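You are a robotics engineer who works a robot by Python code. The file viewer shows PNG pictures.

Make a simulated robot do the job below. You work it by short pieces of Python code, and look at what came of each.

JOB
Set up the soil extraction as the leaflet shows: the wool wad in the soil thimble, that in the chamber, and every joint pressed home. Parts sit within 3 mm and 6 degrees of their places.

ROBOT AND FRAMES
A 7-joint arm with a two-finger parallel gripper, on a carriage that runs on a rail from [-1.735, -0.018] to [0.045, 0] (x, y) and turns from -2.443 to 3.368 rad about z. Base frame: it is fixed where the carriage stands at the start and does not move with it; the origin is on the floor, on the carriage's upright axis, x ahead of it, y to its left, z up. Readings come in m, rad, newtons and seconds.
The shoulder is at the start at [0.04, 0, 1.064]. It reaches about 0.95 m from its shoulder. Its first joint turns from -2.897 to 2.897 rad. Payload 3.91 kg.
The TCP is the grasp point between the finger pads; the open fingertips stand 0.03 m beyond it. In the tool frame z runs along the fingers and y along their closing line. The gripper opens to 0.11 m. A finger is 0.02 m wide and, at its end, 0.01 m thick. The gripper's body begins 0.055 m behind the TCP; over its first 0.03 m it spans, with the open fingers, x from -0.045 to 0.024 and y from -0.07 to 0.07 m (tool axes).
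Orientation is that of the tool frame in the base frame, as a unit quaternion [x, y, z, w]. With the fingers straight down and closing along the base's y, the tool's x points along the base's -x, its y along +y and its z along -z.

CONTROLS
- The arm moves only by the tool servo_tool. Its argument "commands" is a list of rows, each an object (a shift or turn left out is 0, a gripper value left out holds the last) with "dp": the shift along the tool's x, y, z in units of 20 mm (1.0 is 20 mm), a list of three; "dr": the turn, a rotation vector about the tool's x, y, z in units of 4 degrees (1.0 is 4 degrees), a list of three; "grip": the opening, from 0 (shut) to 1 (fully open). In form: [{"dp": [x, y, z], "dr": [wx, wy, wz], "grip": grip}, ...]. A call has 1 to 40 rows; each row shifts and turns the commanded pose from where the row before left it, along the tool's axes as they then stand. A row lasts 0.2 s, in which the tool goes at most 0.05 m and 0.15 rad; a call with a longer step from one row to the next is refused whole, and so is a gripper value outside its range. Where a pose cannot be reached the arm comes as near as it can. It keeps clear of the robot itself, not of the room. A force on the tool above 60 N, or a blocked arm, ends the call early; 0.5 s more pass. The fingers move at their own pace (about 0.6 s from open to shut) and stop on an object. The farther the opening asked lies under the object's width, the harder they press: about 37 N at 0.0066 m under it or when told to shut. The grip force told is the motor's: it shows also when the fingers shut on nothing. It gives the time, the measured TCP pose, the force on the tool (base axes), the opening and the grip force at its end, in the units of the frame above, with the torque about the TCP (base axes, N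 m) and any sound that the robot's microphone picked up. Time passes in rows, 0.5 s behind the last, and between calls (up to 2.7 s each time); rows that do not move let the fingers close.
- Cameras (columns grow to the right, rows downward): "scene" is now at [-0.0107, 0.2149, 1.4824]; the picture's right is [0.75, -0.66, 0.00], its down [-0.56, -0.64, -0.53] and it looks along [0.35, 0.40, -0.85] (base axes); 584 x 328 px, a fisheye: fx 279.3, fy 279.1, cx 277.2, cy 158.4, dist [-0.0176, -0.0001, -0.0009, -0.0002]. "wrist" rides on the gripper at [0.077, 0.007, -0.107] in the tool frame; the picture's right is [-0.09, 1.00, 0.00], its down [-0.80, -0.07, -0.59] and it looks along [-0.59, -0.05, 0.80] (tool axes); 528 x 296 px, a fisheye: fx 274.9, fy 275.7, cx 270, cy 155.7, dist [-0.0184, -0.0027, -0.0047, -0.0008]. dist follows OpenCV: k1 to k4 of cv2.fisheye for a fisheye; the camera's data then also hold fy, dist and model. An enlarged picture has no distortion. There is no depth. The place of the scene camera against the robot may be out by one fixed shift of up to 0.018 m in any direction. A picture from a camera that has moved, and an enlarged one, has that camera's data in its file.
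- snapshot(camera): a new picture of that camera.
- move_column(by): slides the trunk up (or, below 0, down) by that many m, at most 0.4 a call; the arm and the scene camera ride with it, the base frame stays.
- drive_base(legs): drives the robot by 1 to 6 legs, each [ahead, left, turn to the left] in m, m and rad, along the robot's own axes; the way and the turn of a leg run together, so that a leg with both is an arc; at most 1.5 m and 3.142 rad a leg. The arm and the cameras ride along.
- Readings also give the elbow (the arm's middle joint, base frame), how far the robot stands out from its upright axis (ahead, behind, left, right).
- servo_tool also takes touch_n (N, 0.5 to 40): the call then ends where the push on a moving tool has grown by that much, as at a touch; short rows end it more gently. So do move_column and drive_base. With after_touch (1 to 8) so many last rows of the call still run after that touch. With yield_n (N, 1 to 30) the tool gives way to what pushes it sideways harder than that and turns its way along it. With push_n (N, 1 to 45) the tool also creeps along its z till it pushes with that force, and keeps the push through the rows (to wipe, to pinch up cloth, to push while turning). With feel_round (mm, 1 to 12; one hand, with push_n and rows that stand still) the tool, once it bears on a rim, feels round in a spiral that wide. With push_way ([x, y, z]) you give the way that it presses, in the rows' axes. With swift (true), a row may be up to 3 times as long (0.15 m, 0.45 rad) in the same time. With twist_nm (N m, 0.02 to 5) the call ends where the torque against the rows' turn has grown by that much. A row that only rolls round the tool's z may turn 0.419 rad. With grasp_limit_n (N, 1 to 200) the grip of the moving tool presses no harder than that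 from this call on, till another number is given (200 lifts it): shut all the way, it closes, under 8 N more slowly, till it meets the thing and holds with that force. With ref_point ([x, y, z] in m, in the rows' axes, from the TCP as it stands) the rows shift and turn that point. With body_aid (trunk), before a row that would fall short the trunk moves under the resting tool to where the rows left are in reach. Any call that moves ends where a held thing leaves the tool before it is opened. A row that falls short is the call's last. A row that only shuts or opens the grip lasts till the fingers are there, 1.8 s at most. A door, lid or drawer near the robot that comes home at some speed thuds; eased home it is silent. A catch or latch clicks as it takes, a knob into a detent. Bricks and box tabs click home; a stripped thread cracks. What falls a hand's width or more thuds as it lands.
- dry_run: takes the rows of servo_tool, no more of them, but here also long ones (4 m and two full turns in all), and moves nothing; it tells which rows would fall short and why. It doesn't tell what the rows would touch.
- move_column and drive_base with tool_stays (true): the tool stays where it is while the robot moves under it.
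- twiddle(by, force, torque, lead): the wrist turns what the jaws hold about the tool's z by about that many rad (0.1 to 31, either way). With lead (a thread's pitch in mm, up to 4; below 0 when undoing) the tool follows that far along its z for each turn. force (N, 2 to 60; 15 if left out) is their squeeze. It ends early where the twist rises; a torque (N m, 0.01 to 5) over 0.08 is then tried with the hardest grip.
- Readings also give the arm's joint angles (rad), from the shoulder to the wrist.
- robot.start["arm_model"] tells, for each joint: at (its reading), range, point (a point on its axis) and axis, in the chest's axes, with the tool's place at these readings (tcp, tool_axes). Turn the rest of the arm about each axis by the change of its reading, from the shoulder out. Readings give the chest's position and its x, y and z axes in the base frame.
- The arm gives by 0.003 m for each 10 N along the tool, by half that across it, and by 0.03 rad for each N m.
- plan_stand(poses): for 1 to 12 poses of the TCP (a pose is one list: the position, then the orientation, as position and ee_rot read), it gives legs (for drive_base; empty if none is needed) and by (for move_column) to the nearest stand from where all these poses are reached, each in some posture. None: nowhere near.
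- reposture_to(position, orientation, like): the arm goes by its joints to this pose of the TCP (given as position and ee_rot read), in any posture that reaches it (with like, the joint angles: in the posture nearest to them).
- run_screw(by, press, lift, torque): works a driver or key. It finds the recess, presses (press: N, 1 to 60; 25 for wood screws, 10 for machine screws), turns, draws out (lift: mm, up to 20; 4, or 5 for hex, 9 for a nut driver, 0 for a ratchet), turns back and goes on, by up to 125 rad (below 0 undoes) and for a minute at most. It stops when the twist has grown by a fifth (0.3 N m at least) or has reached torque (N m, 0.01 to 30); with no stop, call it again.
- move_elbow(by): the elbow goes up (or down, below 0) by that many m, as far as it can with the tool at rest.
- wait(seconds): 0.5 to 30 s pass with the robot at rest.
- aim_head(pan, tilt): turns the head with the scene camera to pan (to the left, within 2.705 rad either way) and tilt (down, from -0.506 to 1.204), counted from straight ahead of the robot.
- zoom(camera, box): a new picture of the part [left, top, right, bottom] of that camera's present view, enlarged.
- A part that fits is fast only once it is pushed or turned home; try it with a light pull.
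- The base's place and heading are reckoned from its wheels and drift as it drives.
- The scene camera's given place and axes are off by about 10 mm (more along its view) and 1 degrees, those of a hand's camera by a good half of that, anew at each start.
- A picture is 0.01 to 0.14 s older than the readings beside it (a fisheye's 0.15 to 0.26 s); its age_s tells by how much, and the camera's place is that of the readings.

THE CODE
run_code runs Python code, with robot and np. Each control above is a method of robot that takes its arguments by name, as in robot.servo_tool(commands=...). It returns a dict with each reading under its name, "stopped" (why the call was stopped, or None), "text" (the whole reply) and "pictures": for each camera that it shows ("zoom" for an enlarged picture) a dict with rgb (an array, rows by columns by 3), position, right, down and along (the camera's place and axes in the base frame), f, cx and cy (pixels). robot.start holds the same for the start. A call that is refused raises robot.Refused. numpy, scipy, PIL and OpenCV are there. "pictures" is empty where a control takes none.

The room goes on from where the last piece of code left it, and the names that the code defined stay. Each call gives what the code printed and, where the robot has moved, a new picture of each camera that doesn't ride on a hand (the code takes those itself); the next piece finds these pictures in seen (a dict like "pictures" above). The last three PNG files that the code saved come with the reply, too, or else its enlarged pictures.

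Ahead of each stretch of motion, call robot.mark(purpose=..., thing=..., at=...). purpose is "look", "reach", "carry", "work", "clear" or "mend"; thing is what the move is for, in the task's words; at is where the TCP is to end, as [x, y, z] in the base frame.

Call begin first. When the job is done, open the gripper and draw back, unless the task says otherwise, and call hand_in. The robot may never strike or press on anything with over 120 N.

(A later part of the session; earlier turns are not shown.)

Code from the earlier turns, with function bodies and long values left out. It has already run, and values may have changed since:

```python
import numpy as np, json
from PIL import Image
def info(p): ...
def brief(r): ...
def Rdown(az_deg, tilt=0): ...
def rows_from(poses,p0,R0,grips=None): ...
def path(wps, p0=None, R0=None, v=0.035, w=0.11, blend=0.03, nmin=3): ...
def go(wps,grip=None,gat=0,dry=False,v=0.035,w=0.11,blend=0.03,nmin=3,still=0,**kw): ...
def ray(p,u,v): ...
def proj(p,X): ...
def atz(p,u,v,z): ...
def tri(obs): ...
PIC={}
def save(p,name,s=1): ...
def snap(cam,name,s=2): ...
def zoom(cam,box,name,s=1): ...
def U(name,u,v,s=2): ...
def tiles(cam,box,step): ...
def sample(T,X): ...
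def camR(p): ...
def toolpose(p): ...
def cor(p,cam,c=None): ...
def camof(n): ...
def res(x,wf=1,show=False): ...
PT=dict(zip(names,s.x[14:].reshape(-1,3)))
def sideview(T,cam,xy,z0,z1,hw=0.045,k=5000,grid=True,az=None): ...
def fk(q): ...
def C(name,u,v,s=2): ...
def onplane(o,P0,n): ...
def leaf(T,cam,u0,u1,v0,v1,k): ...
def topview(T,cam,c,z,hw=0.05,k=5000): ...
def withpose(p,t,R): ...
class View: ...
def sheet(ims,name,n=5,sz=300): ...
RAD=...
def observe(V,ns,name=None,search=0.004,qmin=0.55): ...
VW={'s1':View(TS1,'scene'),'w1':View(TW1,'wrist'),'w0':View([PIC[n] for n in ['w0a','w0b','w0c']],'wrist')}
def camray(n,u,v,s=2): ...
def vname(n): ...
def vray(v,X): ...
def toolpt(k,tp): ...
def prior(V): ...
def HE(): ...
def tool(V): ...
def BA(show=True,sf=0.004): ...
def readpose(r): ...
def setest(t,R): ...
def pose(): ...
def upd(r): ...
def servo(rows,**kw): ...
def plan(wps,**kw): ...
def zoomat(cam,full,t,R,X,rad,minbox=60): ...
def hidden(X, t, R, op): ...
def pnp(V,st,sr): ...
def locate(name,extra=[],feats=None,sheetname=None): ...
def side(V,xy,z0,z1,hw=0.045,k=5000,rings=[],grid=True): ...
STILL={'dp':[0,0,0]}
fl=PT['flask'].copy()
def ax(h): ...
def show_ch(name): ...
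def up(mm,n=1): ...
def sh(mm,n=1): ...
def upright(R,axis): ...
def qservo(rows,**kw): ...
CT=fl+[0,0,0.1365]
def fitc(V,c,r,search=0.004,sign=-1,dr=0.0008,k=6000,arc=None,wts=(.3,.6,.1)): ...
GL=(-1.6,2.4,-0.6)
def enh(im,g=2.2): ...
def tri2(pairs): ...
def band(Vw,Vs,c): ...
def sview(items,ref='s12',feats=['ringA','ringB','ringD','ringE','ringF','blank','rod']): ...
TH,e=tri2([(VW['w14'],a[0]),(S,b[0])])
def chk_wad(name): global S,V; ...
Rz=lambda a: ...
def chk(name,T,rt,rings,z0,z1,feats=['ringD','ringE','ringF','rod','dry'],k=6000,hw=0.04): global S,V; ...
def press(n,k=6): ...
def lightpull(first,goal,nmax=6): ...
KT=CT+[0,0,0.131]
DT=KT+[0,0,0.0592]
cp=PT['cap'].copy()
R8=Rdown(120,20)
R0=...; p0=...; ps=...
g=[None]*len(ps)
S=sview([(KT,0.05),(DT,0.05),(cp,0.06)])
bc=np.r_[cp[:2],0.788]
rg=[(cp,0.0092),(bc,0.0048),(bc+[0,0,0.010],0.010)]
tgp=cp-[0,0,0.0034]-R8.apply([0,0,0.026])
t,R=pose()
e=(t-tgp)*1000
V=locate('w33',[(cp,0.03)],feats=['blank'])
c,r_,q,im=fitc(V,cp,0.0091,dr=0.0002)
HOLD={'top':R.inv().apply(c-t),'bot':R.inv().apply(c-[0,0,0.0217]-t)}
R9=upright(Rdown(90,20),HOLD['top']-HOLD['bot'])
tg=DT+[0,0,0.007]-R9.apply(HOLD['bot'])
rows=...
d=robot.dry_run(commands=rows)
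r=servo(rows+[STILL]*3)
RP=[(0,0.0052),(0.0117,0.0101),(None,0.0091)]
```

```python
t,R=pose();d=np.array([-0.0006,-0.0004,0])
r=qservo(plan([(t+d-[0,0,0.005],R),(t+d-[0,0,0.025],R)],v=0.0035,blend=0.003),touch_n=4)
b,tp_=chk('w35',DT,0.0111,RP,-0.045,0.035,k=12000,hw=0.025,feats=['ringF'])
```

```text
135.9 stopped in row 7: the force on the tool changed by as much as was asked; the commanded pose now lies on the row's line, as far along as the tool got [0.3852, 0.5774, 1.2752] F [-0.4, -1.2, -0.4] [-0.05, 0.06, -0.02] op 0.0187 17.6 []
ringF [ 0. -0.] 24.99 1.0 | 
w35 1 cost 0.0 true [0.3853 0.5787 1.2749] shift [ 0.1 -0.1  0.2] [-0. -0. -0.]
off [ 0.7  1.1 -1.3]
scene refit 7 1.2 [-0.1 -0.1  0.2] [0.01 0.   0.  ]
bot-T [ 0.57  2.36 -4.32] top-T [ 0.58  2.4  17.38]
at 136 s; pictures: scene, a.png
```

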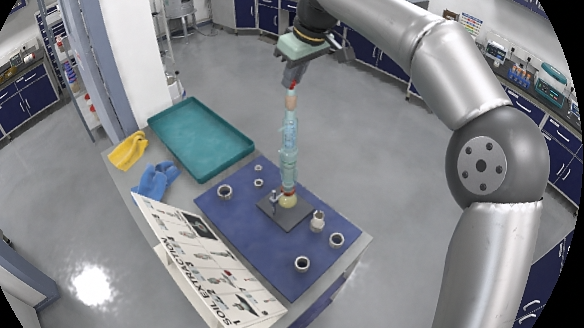

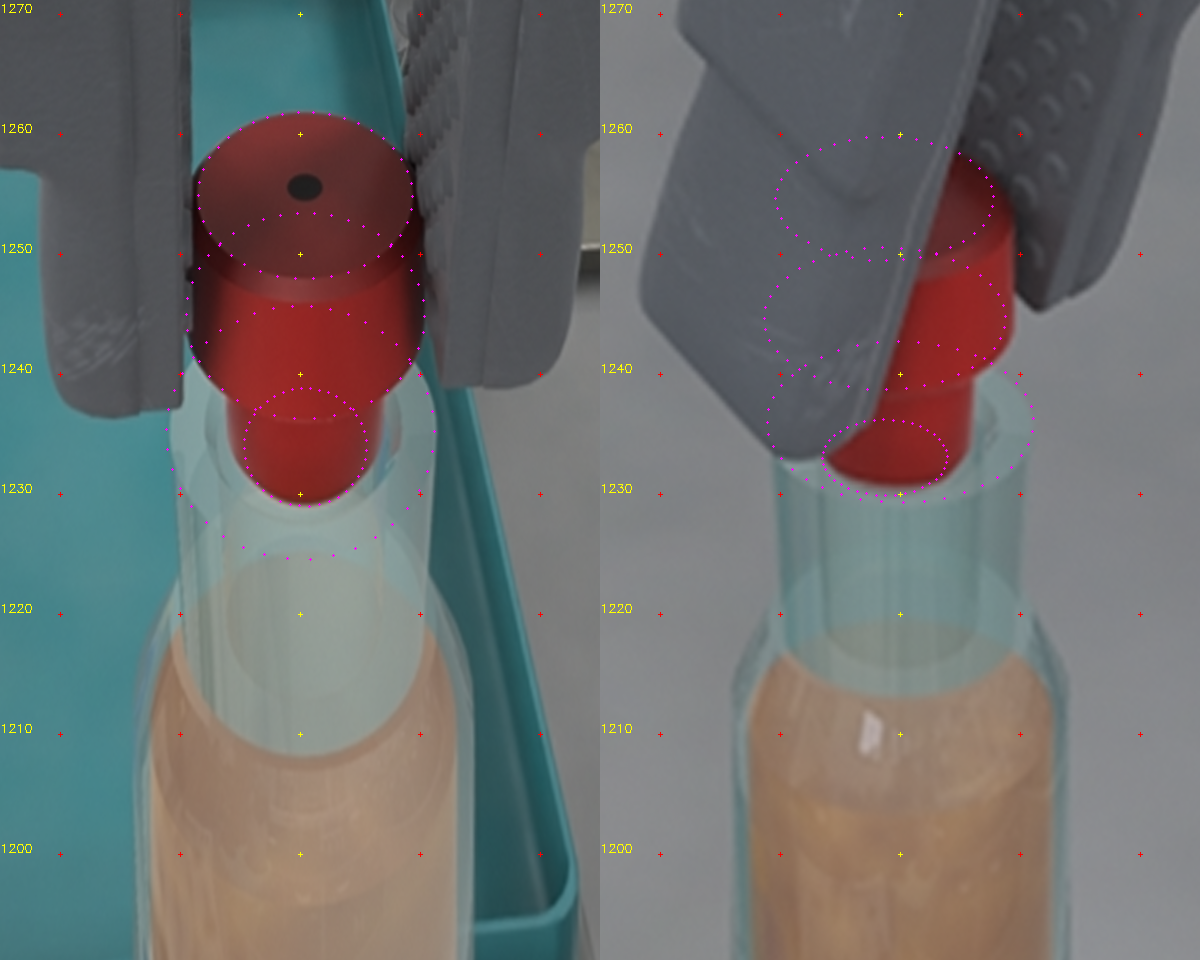

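```python
r=qservo(sh([0,-0.6,-1])+sh([0,0,-10.5],4),touch_n=6)
b,tp_=chk('w36',DT,0.0111,RP,-0.045,0.035,k=12000,hw=0.025,feats=['ringF'])
```

```text
137.7 stopped in row 5: the force on the tool changed by as much as was asked; the commanded pose now lies on the row's line, as far along as the tool got [0.384, 0.5756, 1.2687] F [-1.0, -2.2, -0.3] [-0.01, 0.01, 0.0] op 0.0187 18.1 ['heard: snap']
ringF [0. 0.] 25.02 1.0 | 
w36 1 cost 0.0 true [0.3856 0.5773 1.2676] shift [-0.1  0.3  0. ] [ 0.02  0.   -0.  ]
off [ 0.7  1.4 -1.3]
scene refit 7 1.0 [-0.  0.  0.] [ 0. -0.  0.]
bot-T [  0.84   0.97 -11.59] top-T [ 0.9   0.99 10.11]
at 138 s; pictures: scene, a.png
```

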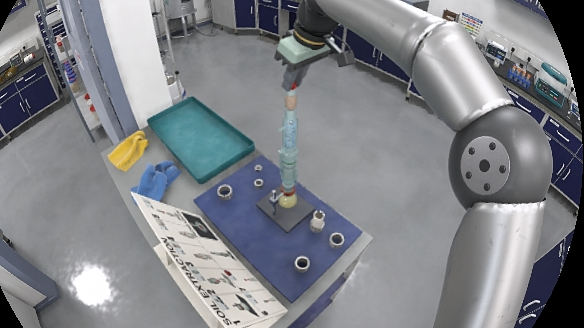

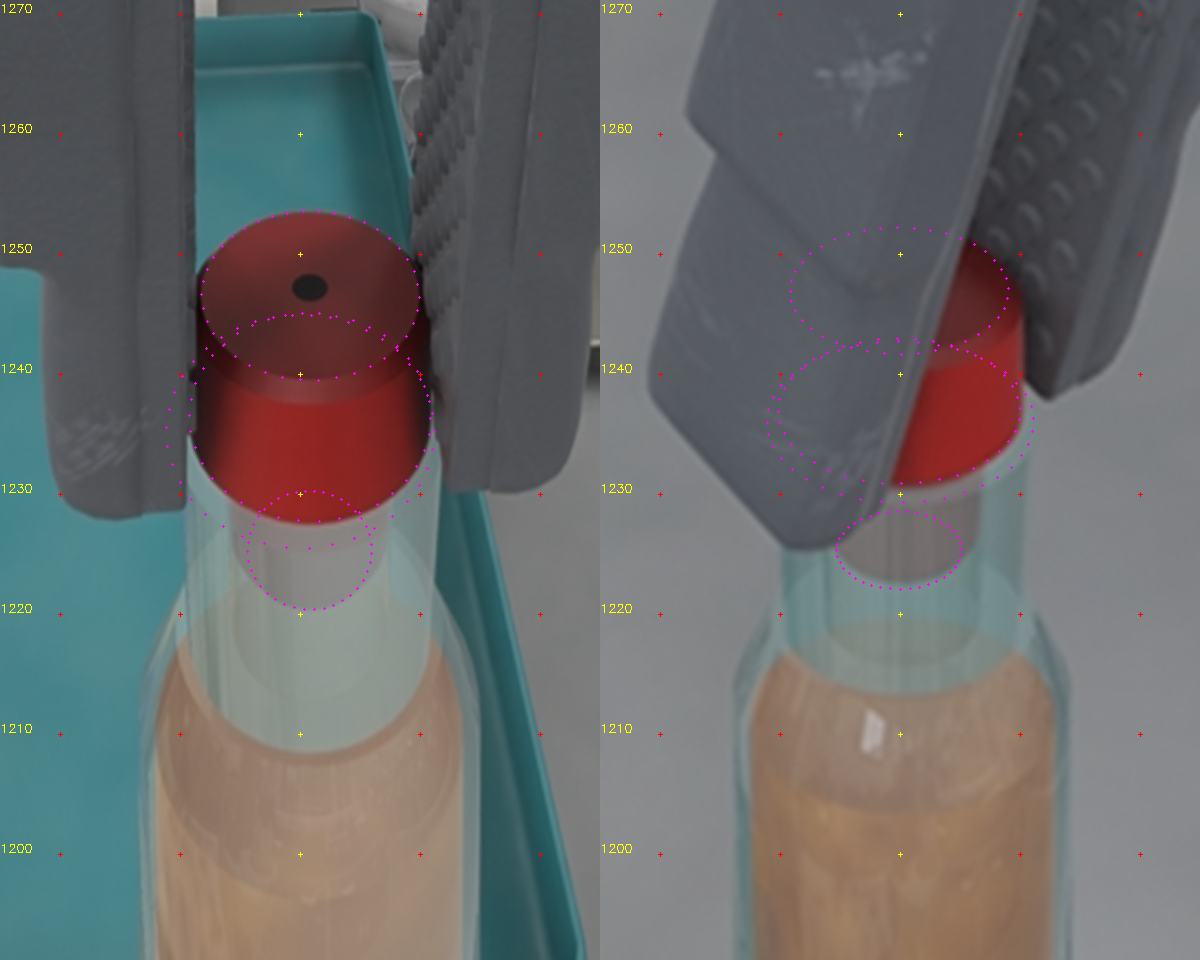

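```python
robot.mark(purpose='work',thing='red cap',at=pose()[0].tolist())
r=qservo(sh([-0.1,-0.15,0])+[STILL]*5,push_n=10,push_way=pose()[1].inv().apply([0,0,-1]).tolist());print(r['wrist_force'])
r=lightpull([0,0,5.5],-1.5)
```

```text
139.1 None [0.3839, 0.5753, 1.2686] F [-1.5, -0.97, 10.38] [0.03, 0.08, 0.06] op 0.0187 17.7 []
[-1.4, -0.8, 10.1]
140.6 None [0.3838, 0.5754, 1.2686] F [-0.78, -0.31, -0.38] [0.08, -0.02, -0.02] op 0.0187 17.9 []
[-0.06 -0.02  0.6 ]
141.7 None [0.384, 0.5758, 1.2687] F [-1.5, -2.08, -2.53] [-0.01, 0.04, 0.01] op 0.0187 18.2 []
at 142 s; pictures: scene
```

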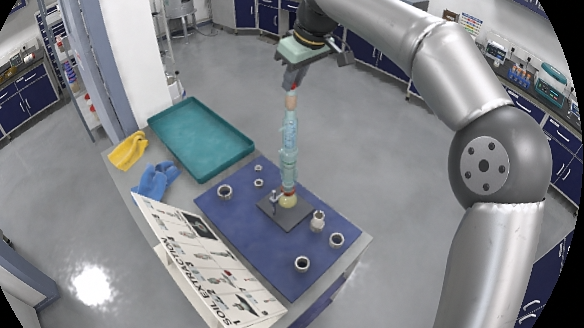

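```python
t,R=pose();end=np.array([0.43,0.42,1.315])
robot.mark(purpose='clear',thing='red cap',at=end.tolist())
rows=[{'grip':0.6}]+plan([(t+[0,-0.035,0.028],R),(end,Rdown(103,20))],v=0.025,blend=0.02);rows[4]['grip']=1.0
r=servo(rows+[STILL]*2)
V=locate('w37',[(CT+[0,0,z],0.05) for z in (-0.2,-0.13,-0.06,0,0.06,0.12,0.18)],feats=['ringA','ringD','ringE','ringF','rod','blank'])
S=sview([(CT+[0,0,z],0.05) for z in (-0.2,-0.13,-0.06,0,0.06,0.12,0.18)])
PT['captop']=DT+[0,0,0.010]
rg=[(fl,0.0186),(CT,0.0236),(KT,0.0136),(DT,0.0111),(PT['captop'],0.0091),(TH+[0,0,0.012],0.0101)]
Image.fromarray(np.hstack([side(W,CT,0.79,1.27,0.07,3300,rg) for W in (V,S)])).save('a.png')
X,e=band(V,S,TH-[0,0,0.018]);print('thimble band - axis',((X-CT)*1000).round(1),e)
a=fitc(V,PT['captop'],0.0091,0.002,dr=0.0002,sign=0);b=fitc(S,PT['captop'],0.0091,0.002,dr=0.0002,sign=0);X,e=tri2([(V,a[0]),(S,b[0])]);print('cap top - axis',((X-PT['captop'])*1000).round(1),e)
zoom('scene',[185,75,385,305],'sfin',2)
```

```text
{'stopped': None, 'time_s': 144.9, 'position': [0.4299, 0.4177, 1.3138], 'ee_rot': [0.769, -0.616, -0.135, -0.11], 'wrist_force': [-0.7, -0.5, 0.3], 'ft_torque': [0.02, 0.04, 0.0], 'opening': 0.1099, 'finger_force': 0.0, 'joint angles': [-0.278, 0.438, 0.67, 1.225, 0.007, 1.346, -0.92], 'trunk travel left (down, up)': [-0.587, 0.003]}
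EXTRA: ['mean force: [0.12, -0.37, -0.19]', "joints allow a turn about the tool's z of: [4.189, -2.618]"]
est [0.431  0.4198 1.3137]
ringD [0.8 0.1] 14.35 0.33 | ringE [-0.  0.] 12.75 1.0 | ringF [ 0. -0.] 24.98 0.99 | rod [0. 0.] 4.95 0.93 | 
w37 3 cost 0.7 true [0.4311 0.4194 1.3156] shift [ 0.1 -0.4  1.9] [ 0.06 -0.   -0.08]
off [0.8 1.  0.6]
scene refit 7 1.1 [-0.1 -0.1  0.1] [0.01 0.   0.  ]
(np.float64(0.015981392330735634), np.float64(0.8888888888888888)) (np.float64(0.015736869180404425), np.float64(1.0))
thimble band - axis [  1.4   0.9 -59.5] [0.17, 0.17]
cap top - axis [-0.4 -0.5  0.5] [0.43, 0.43]
at 145 s; pictures: scene, a.png, sfin.png
```

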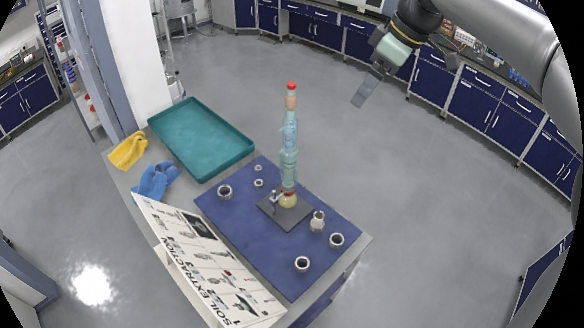

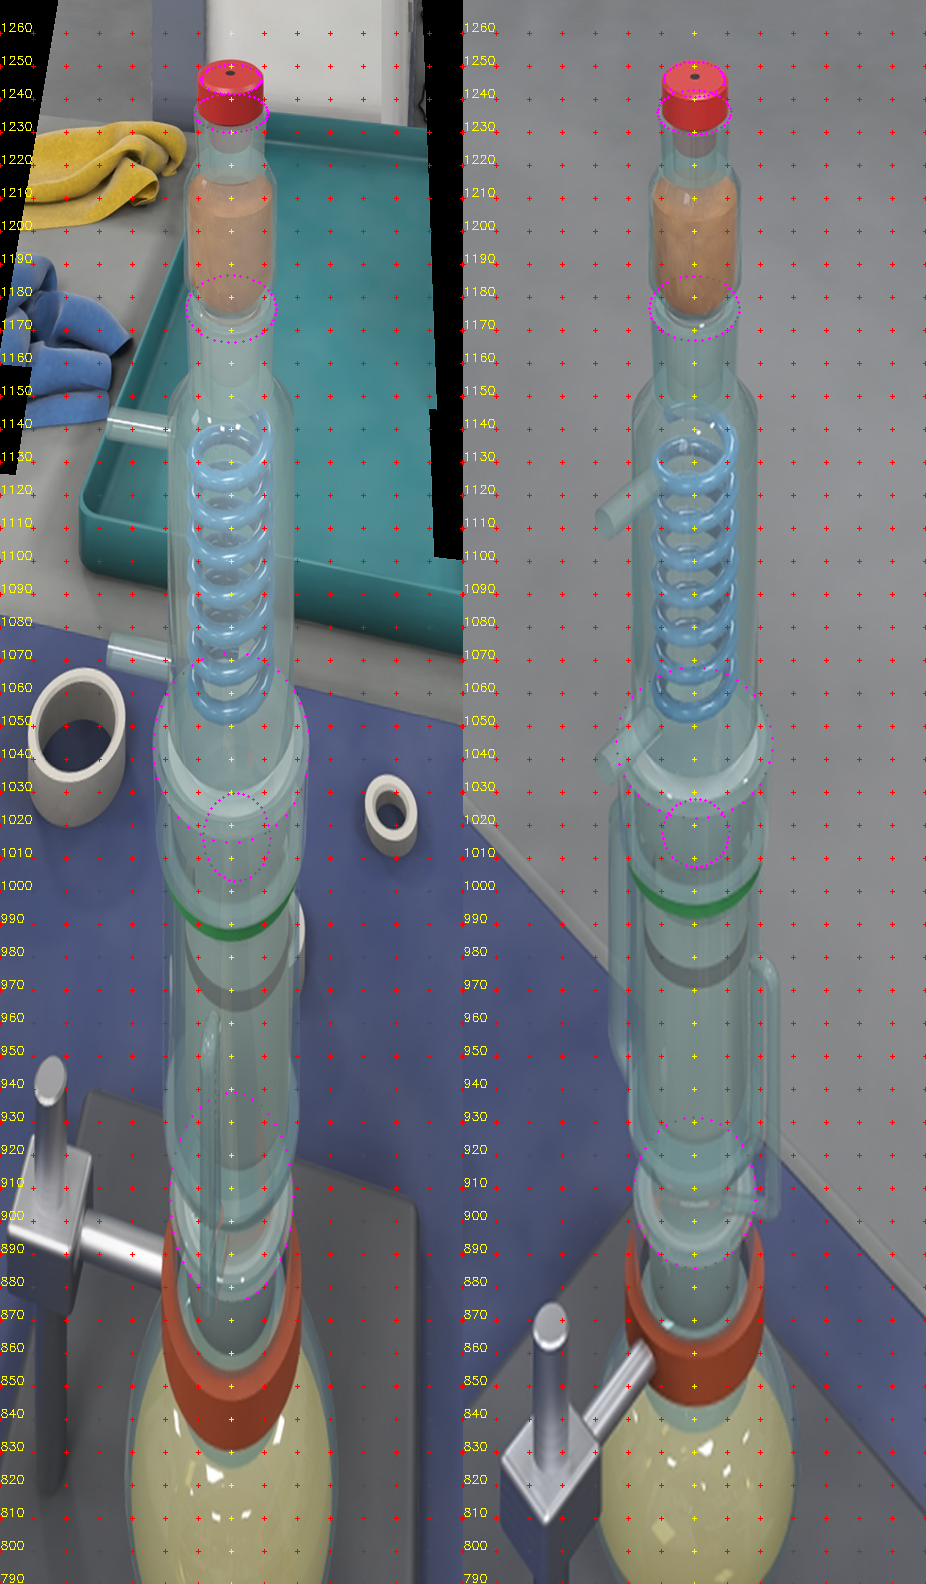

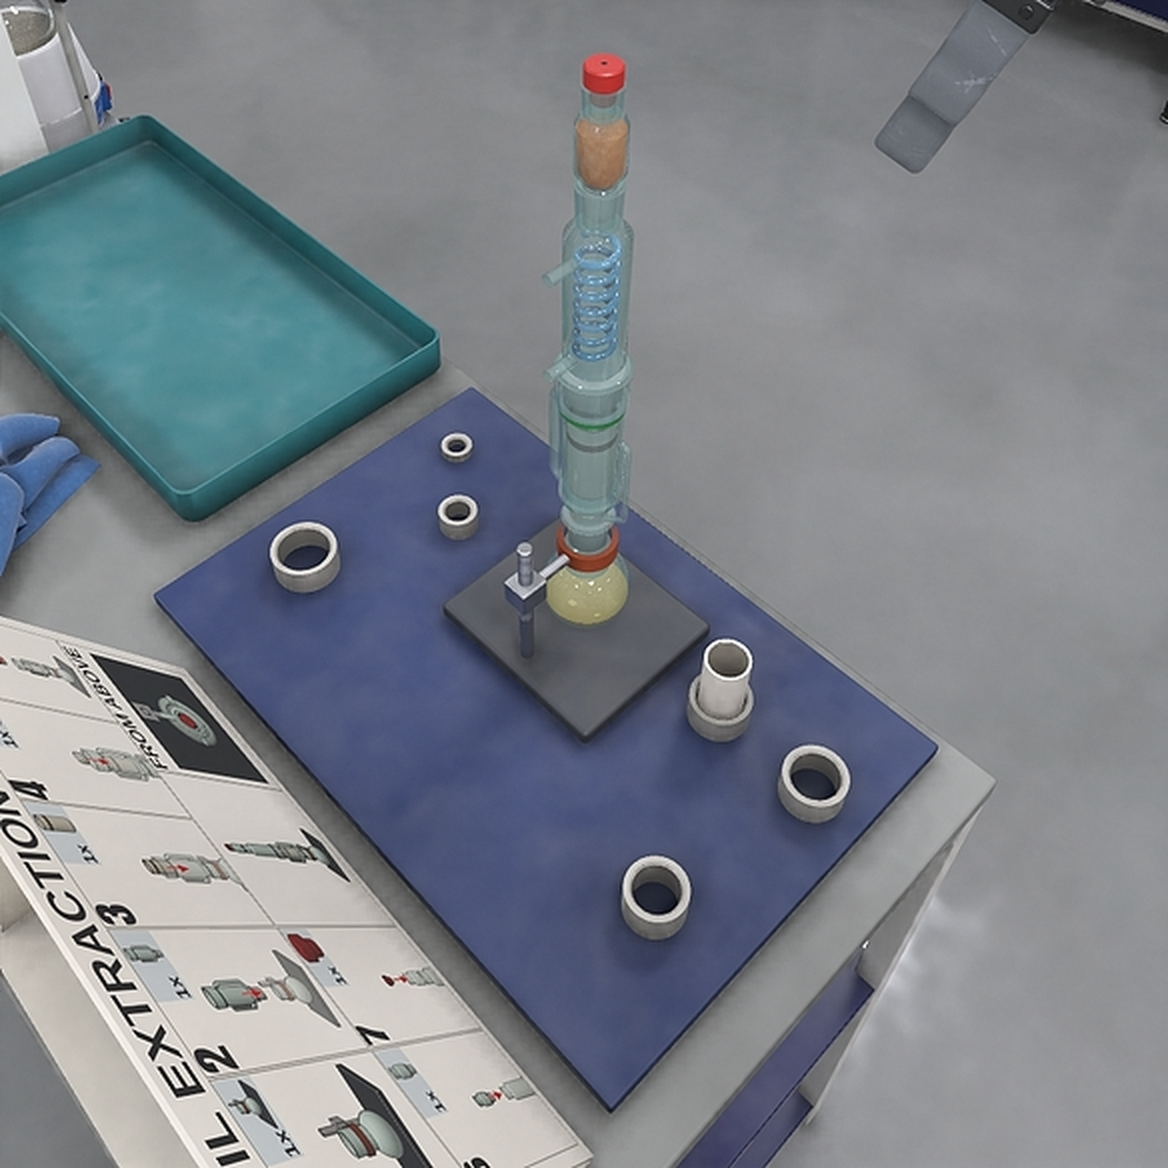

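Request:
hand_in()

```text
Handed in.
```

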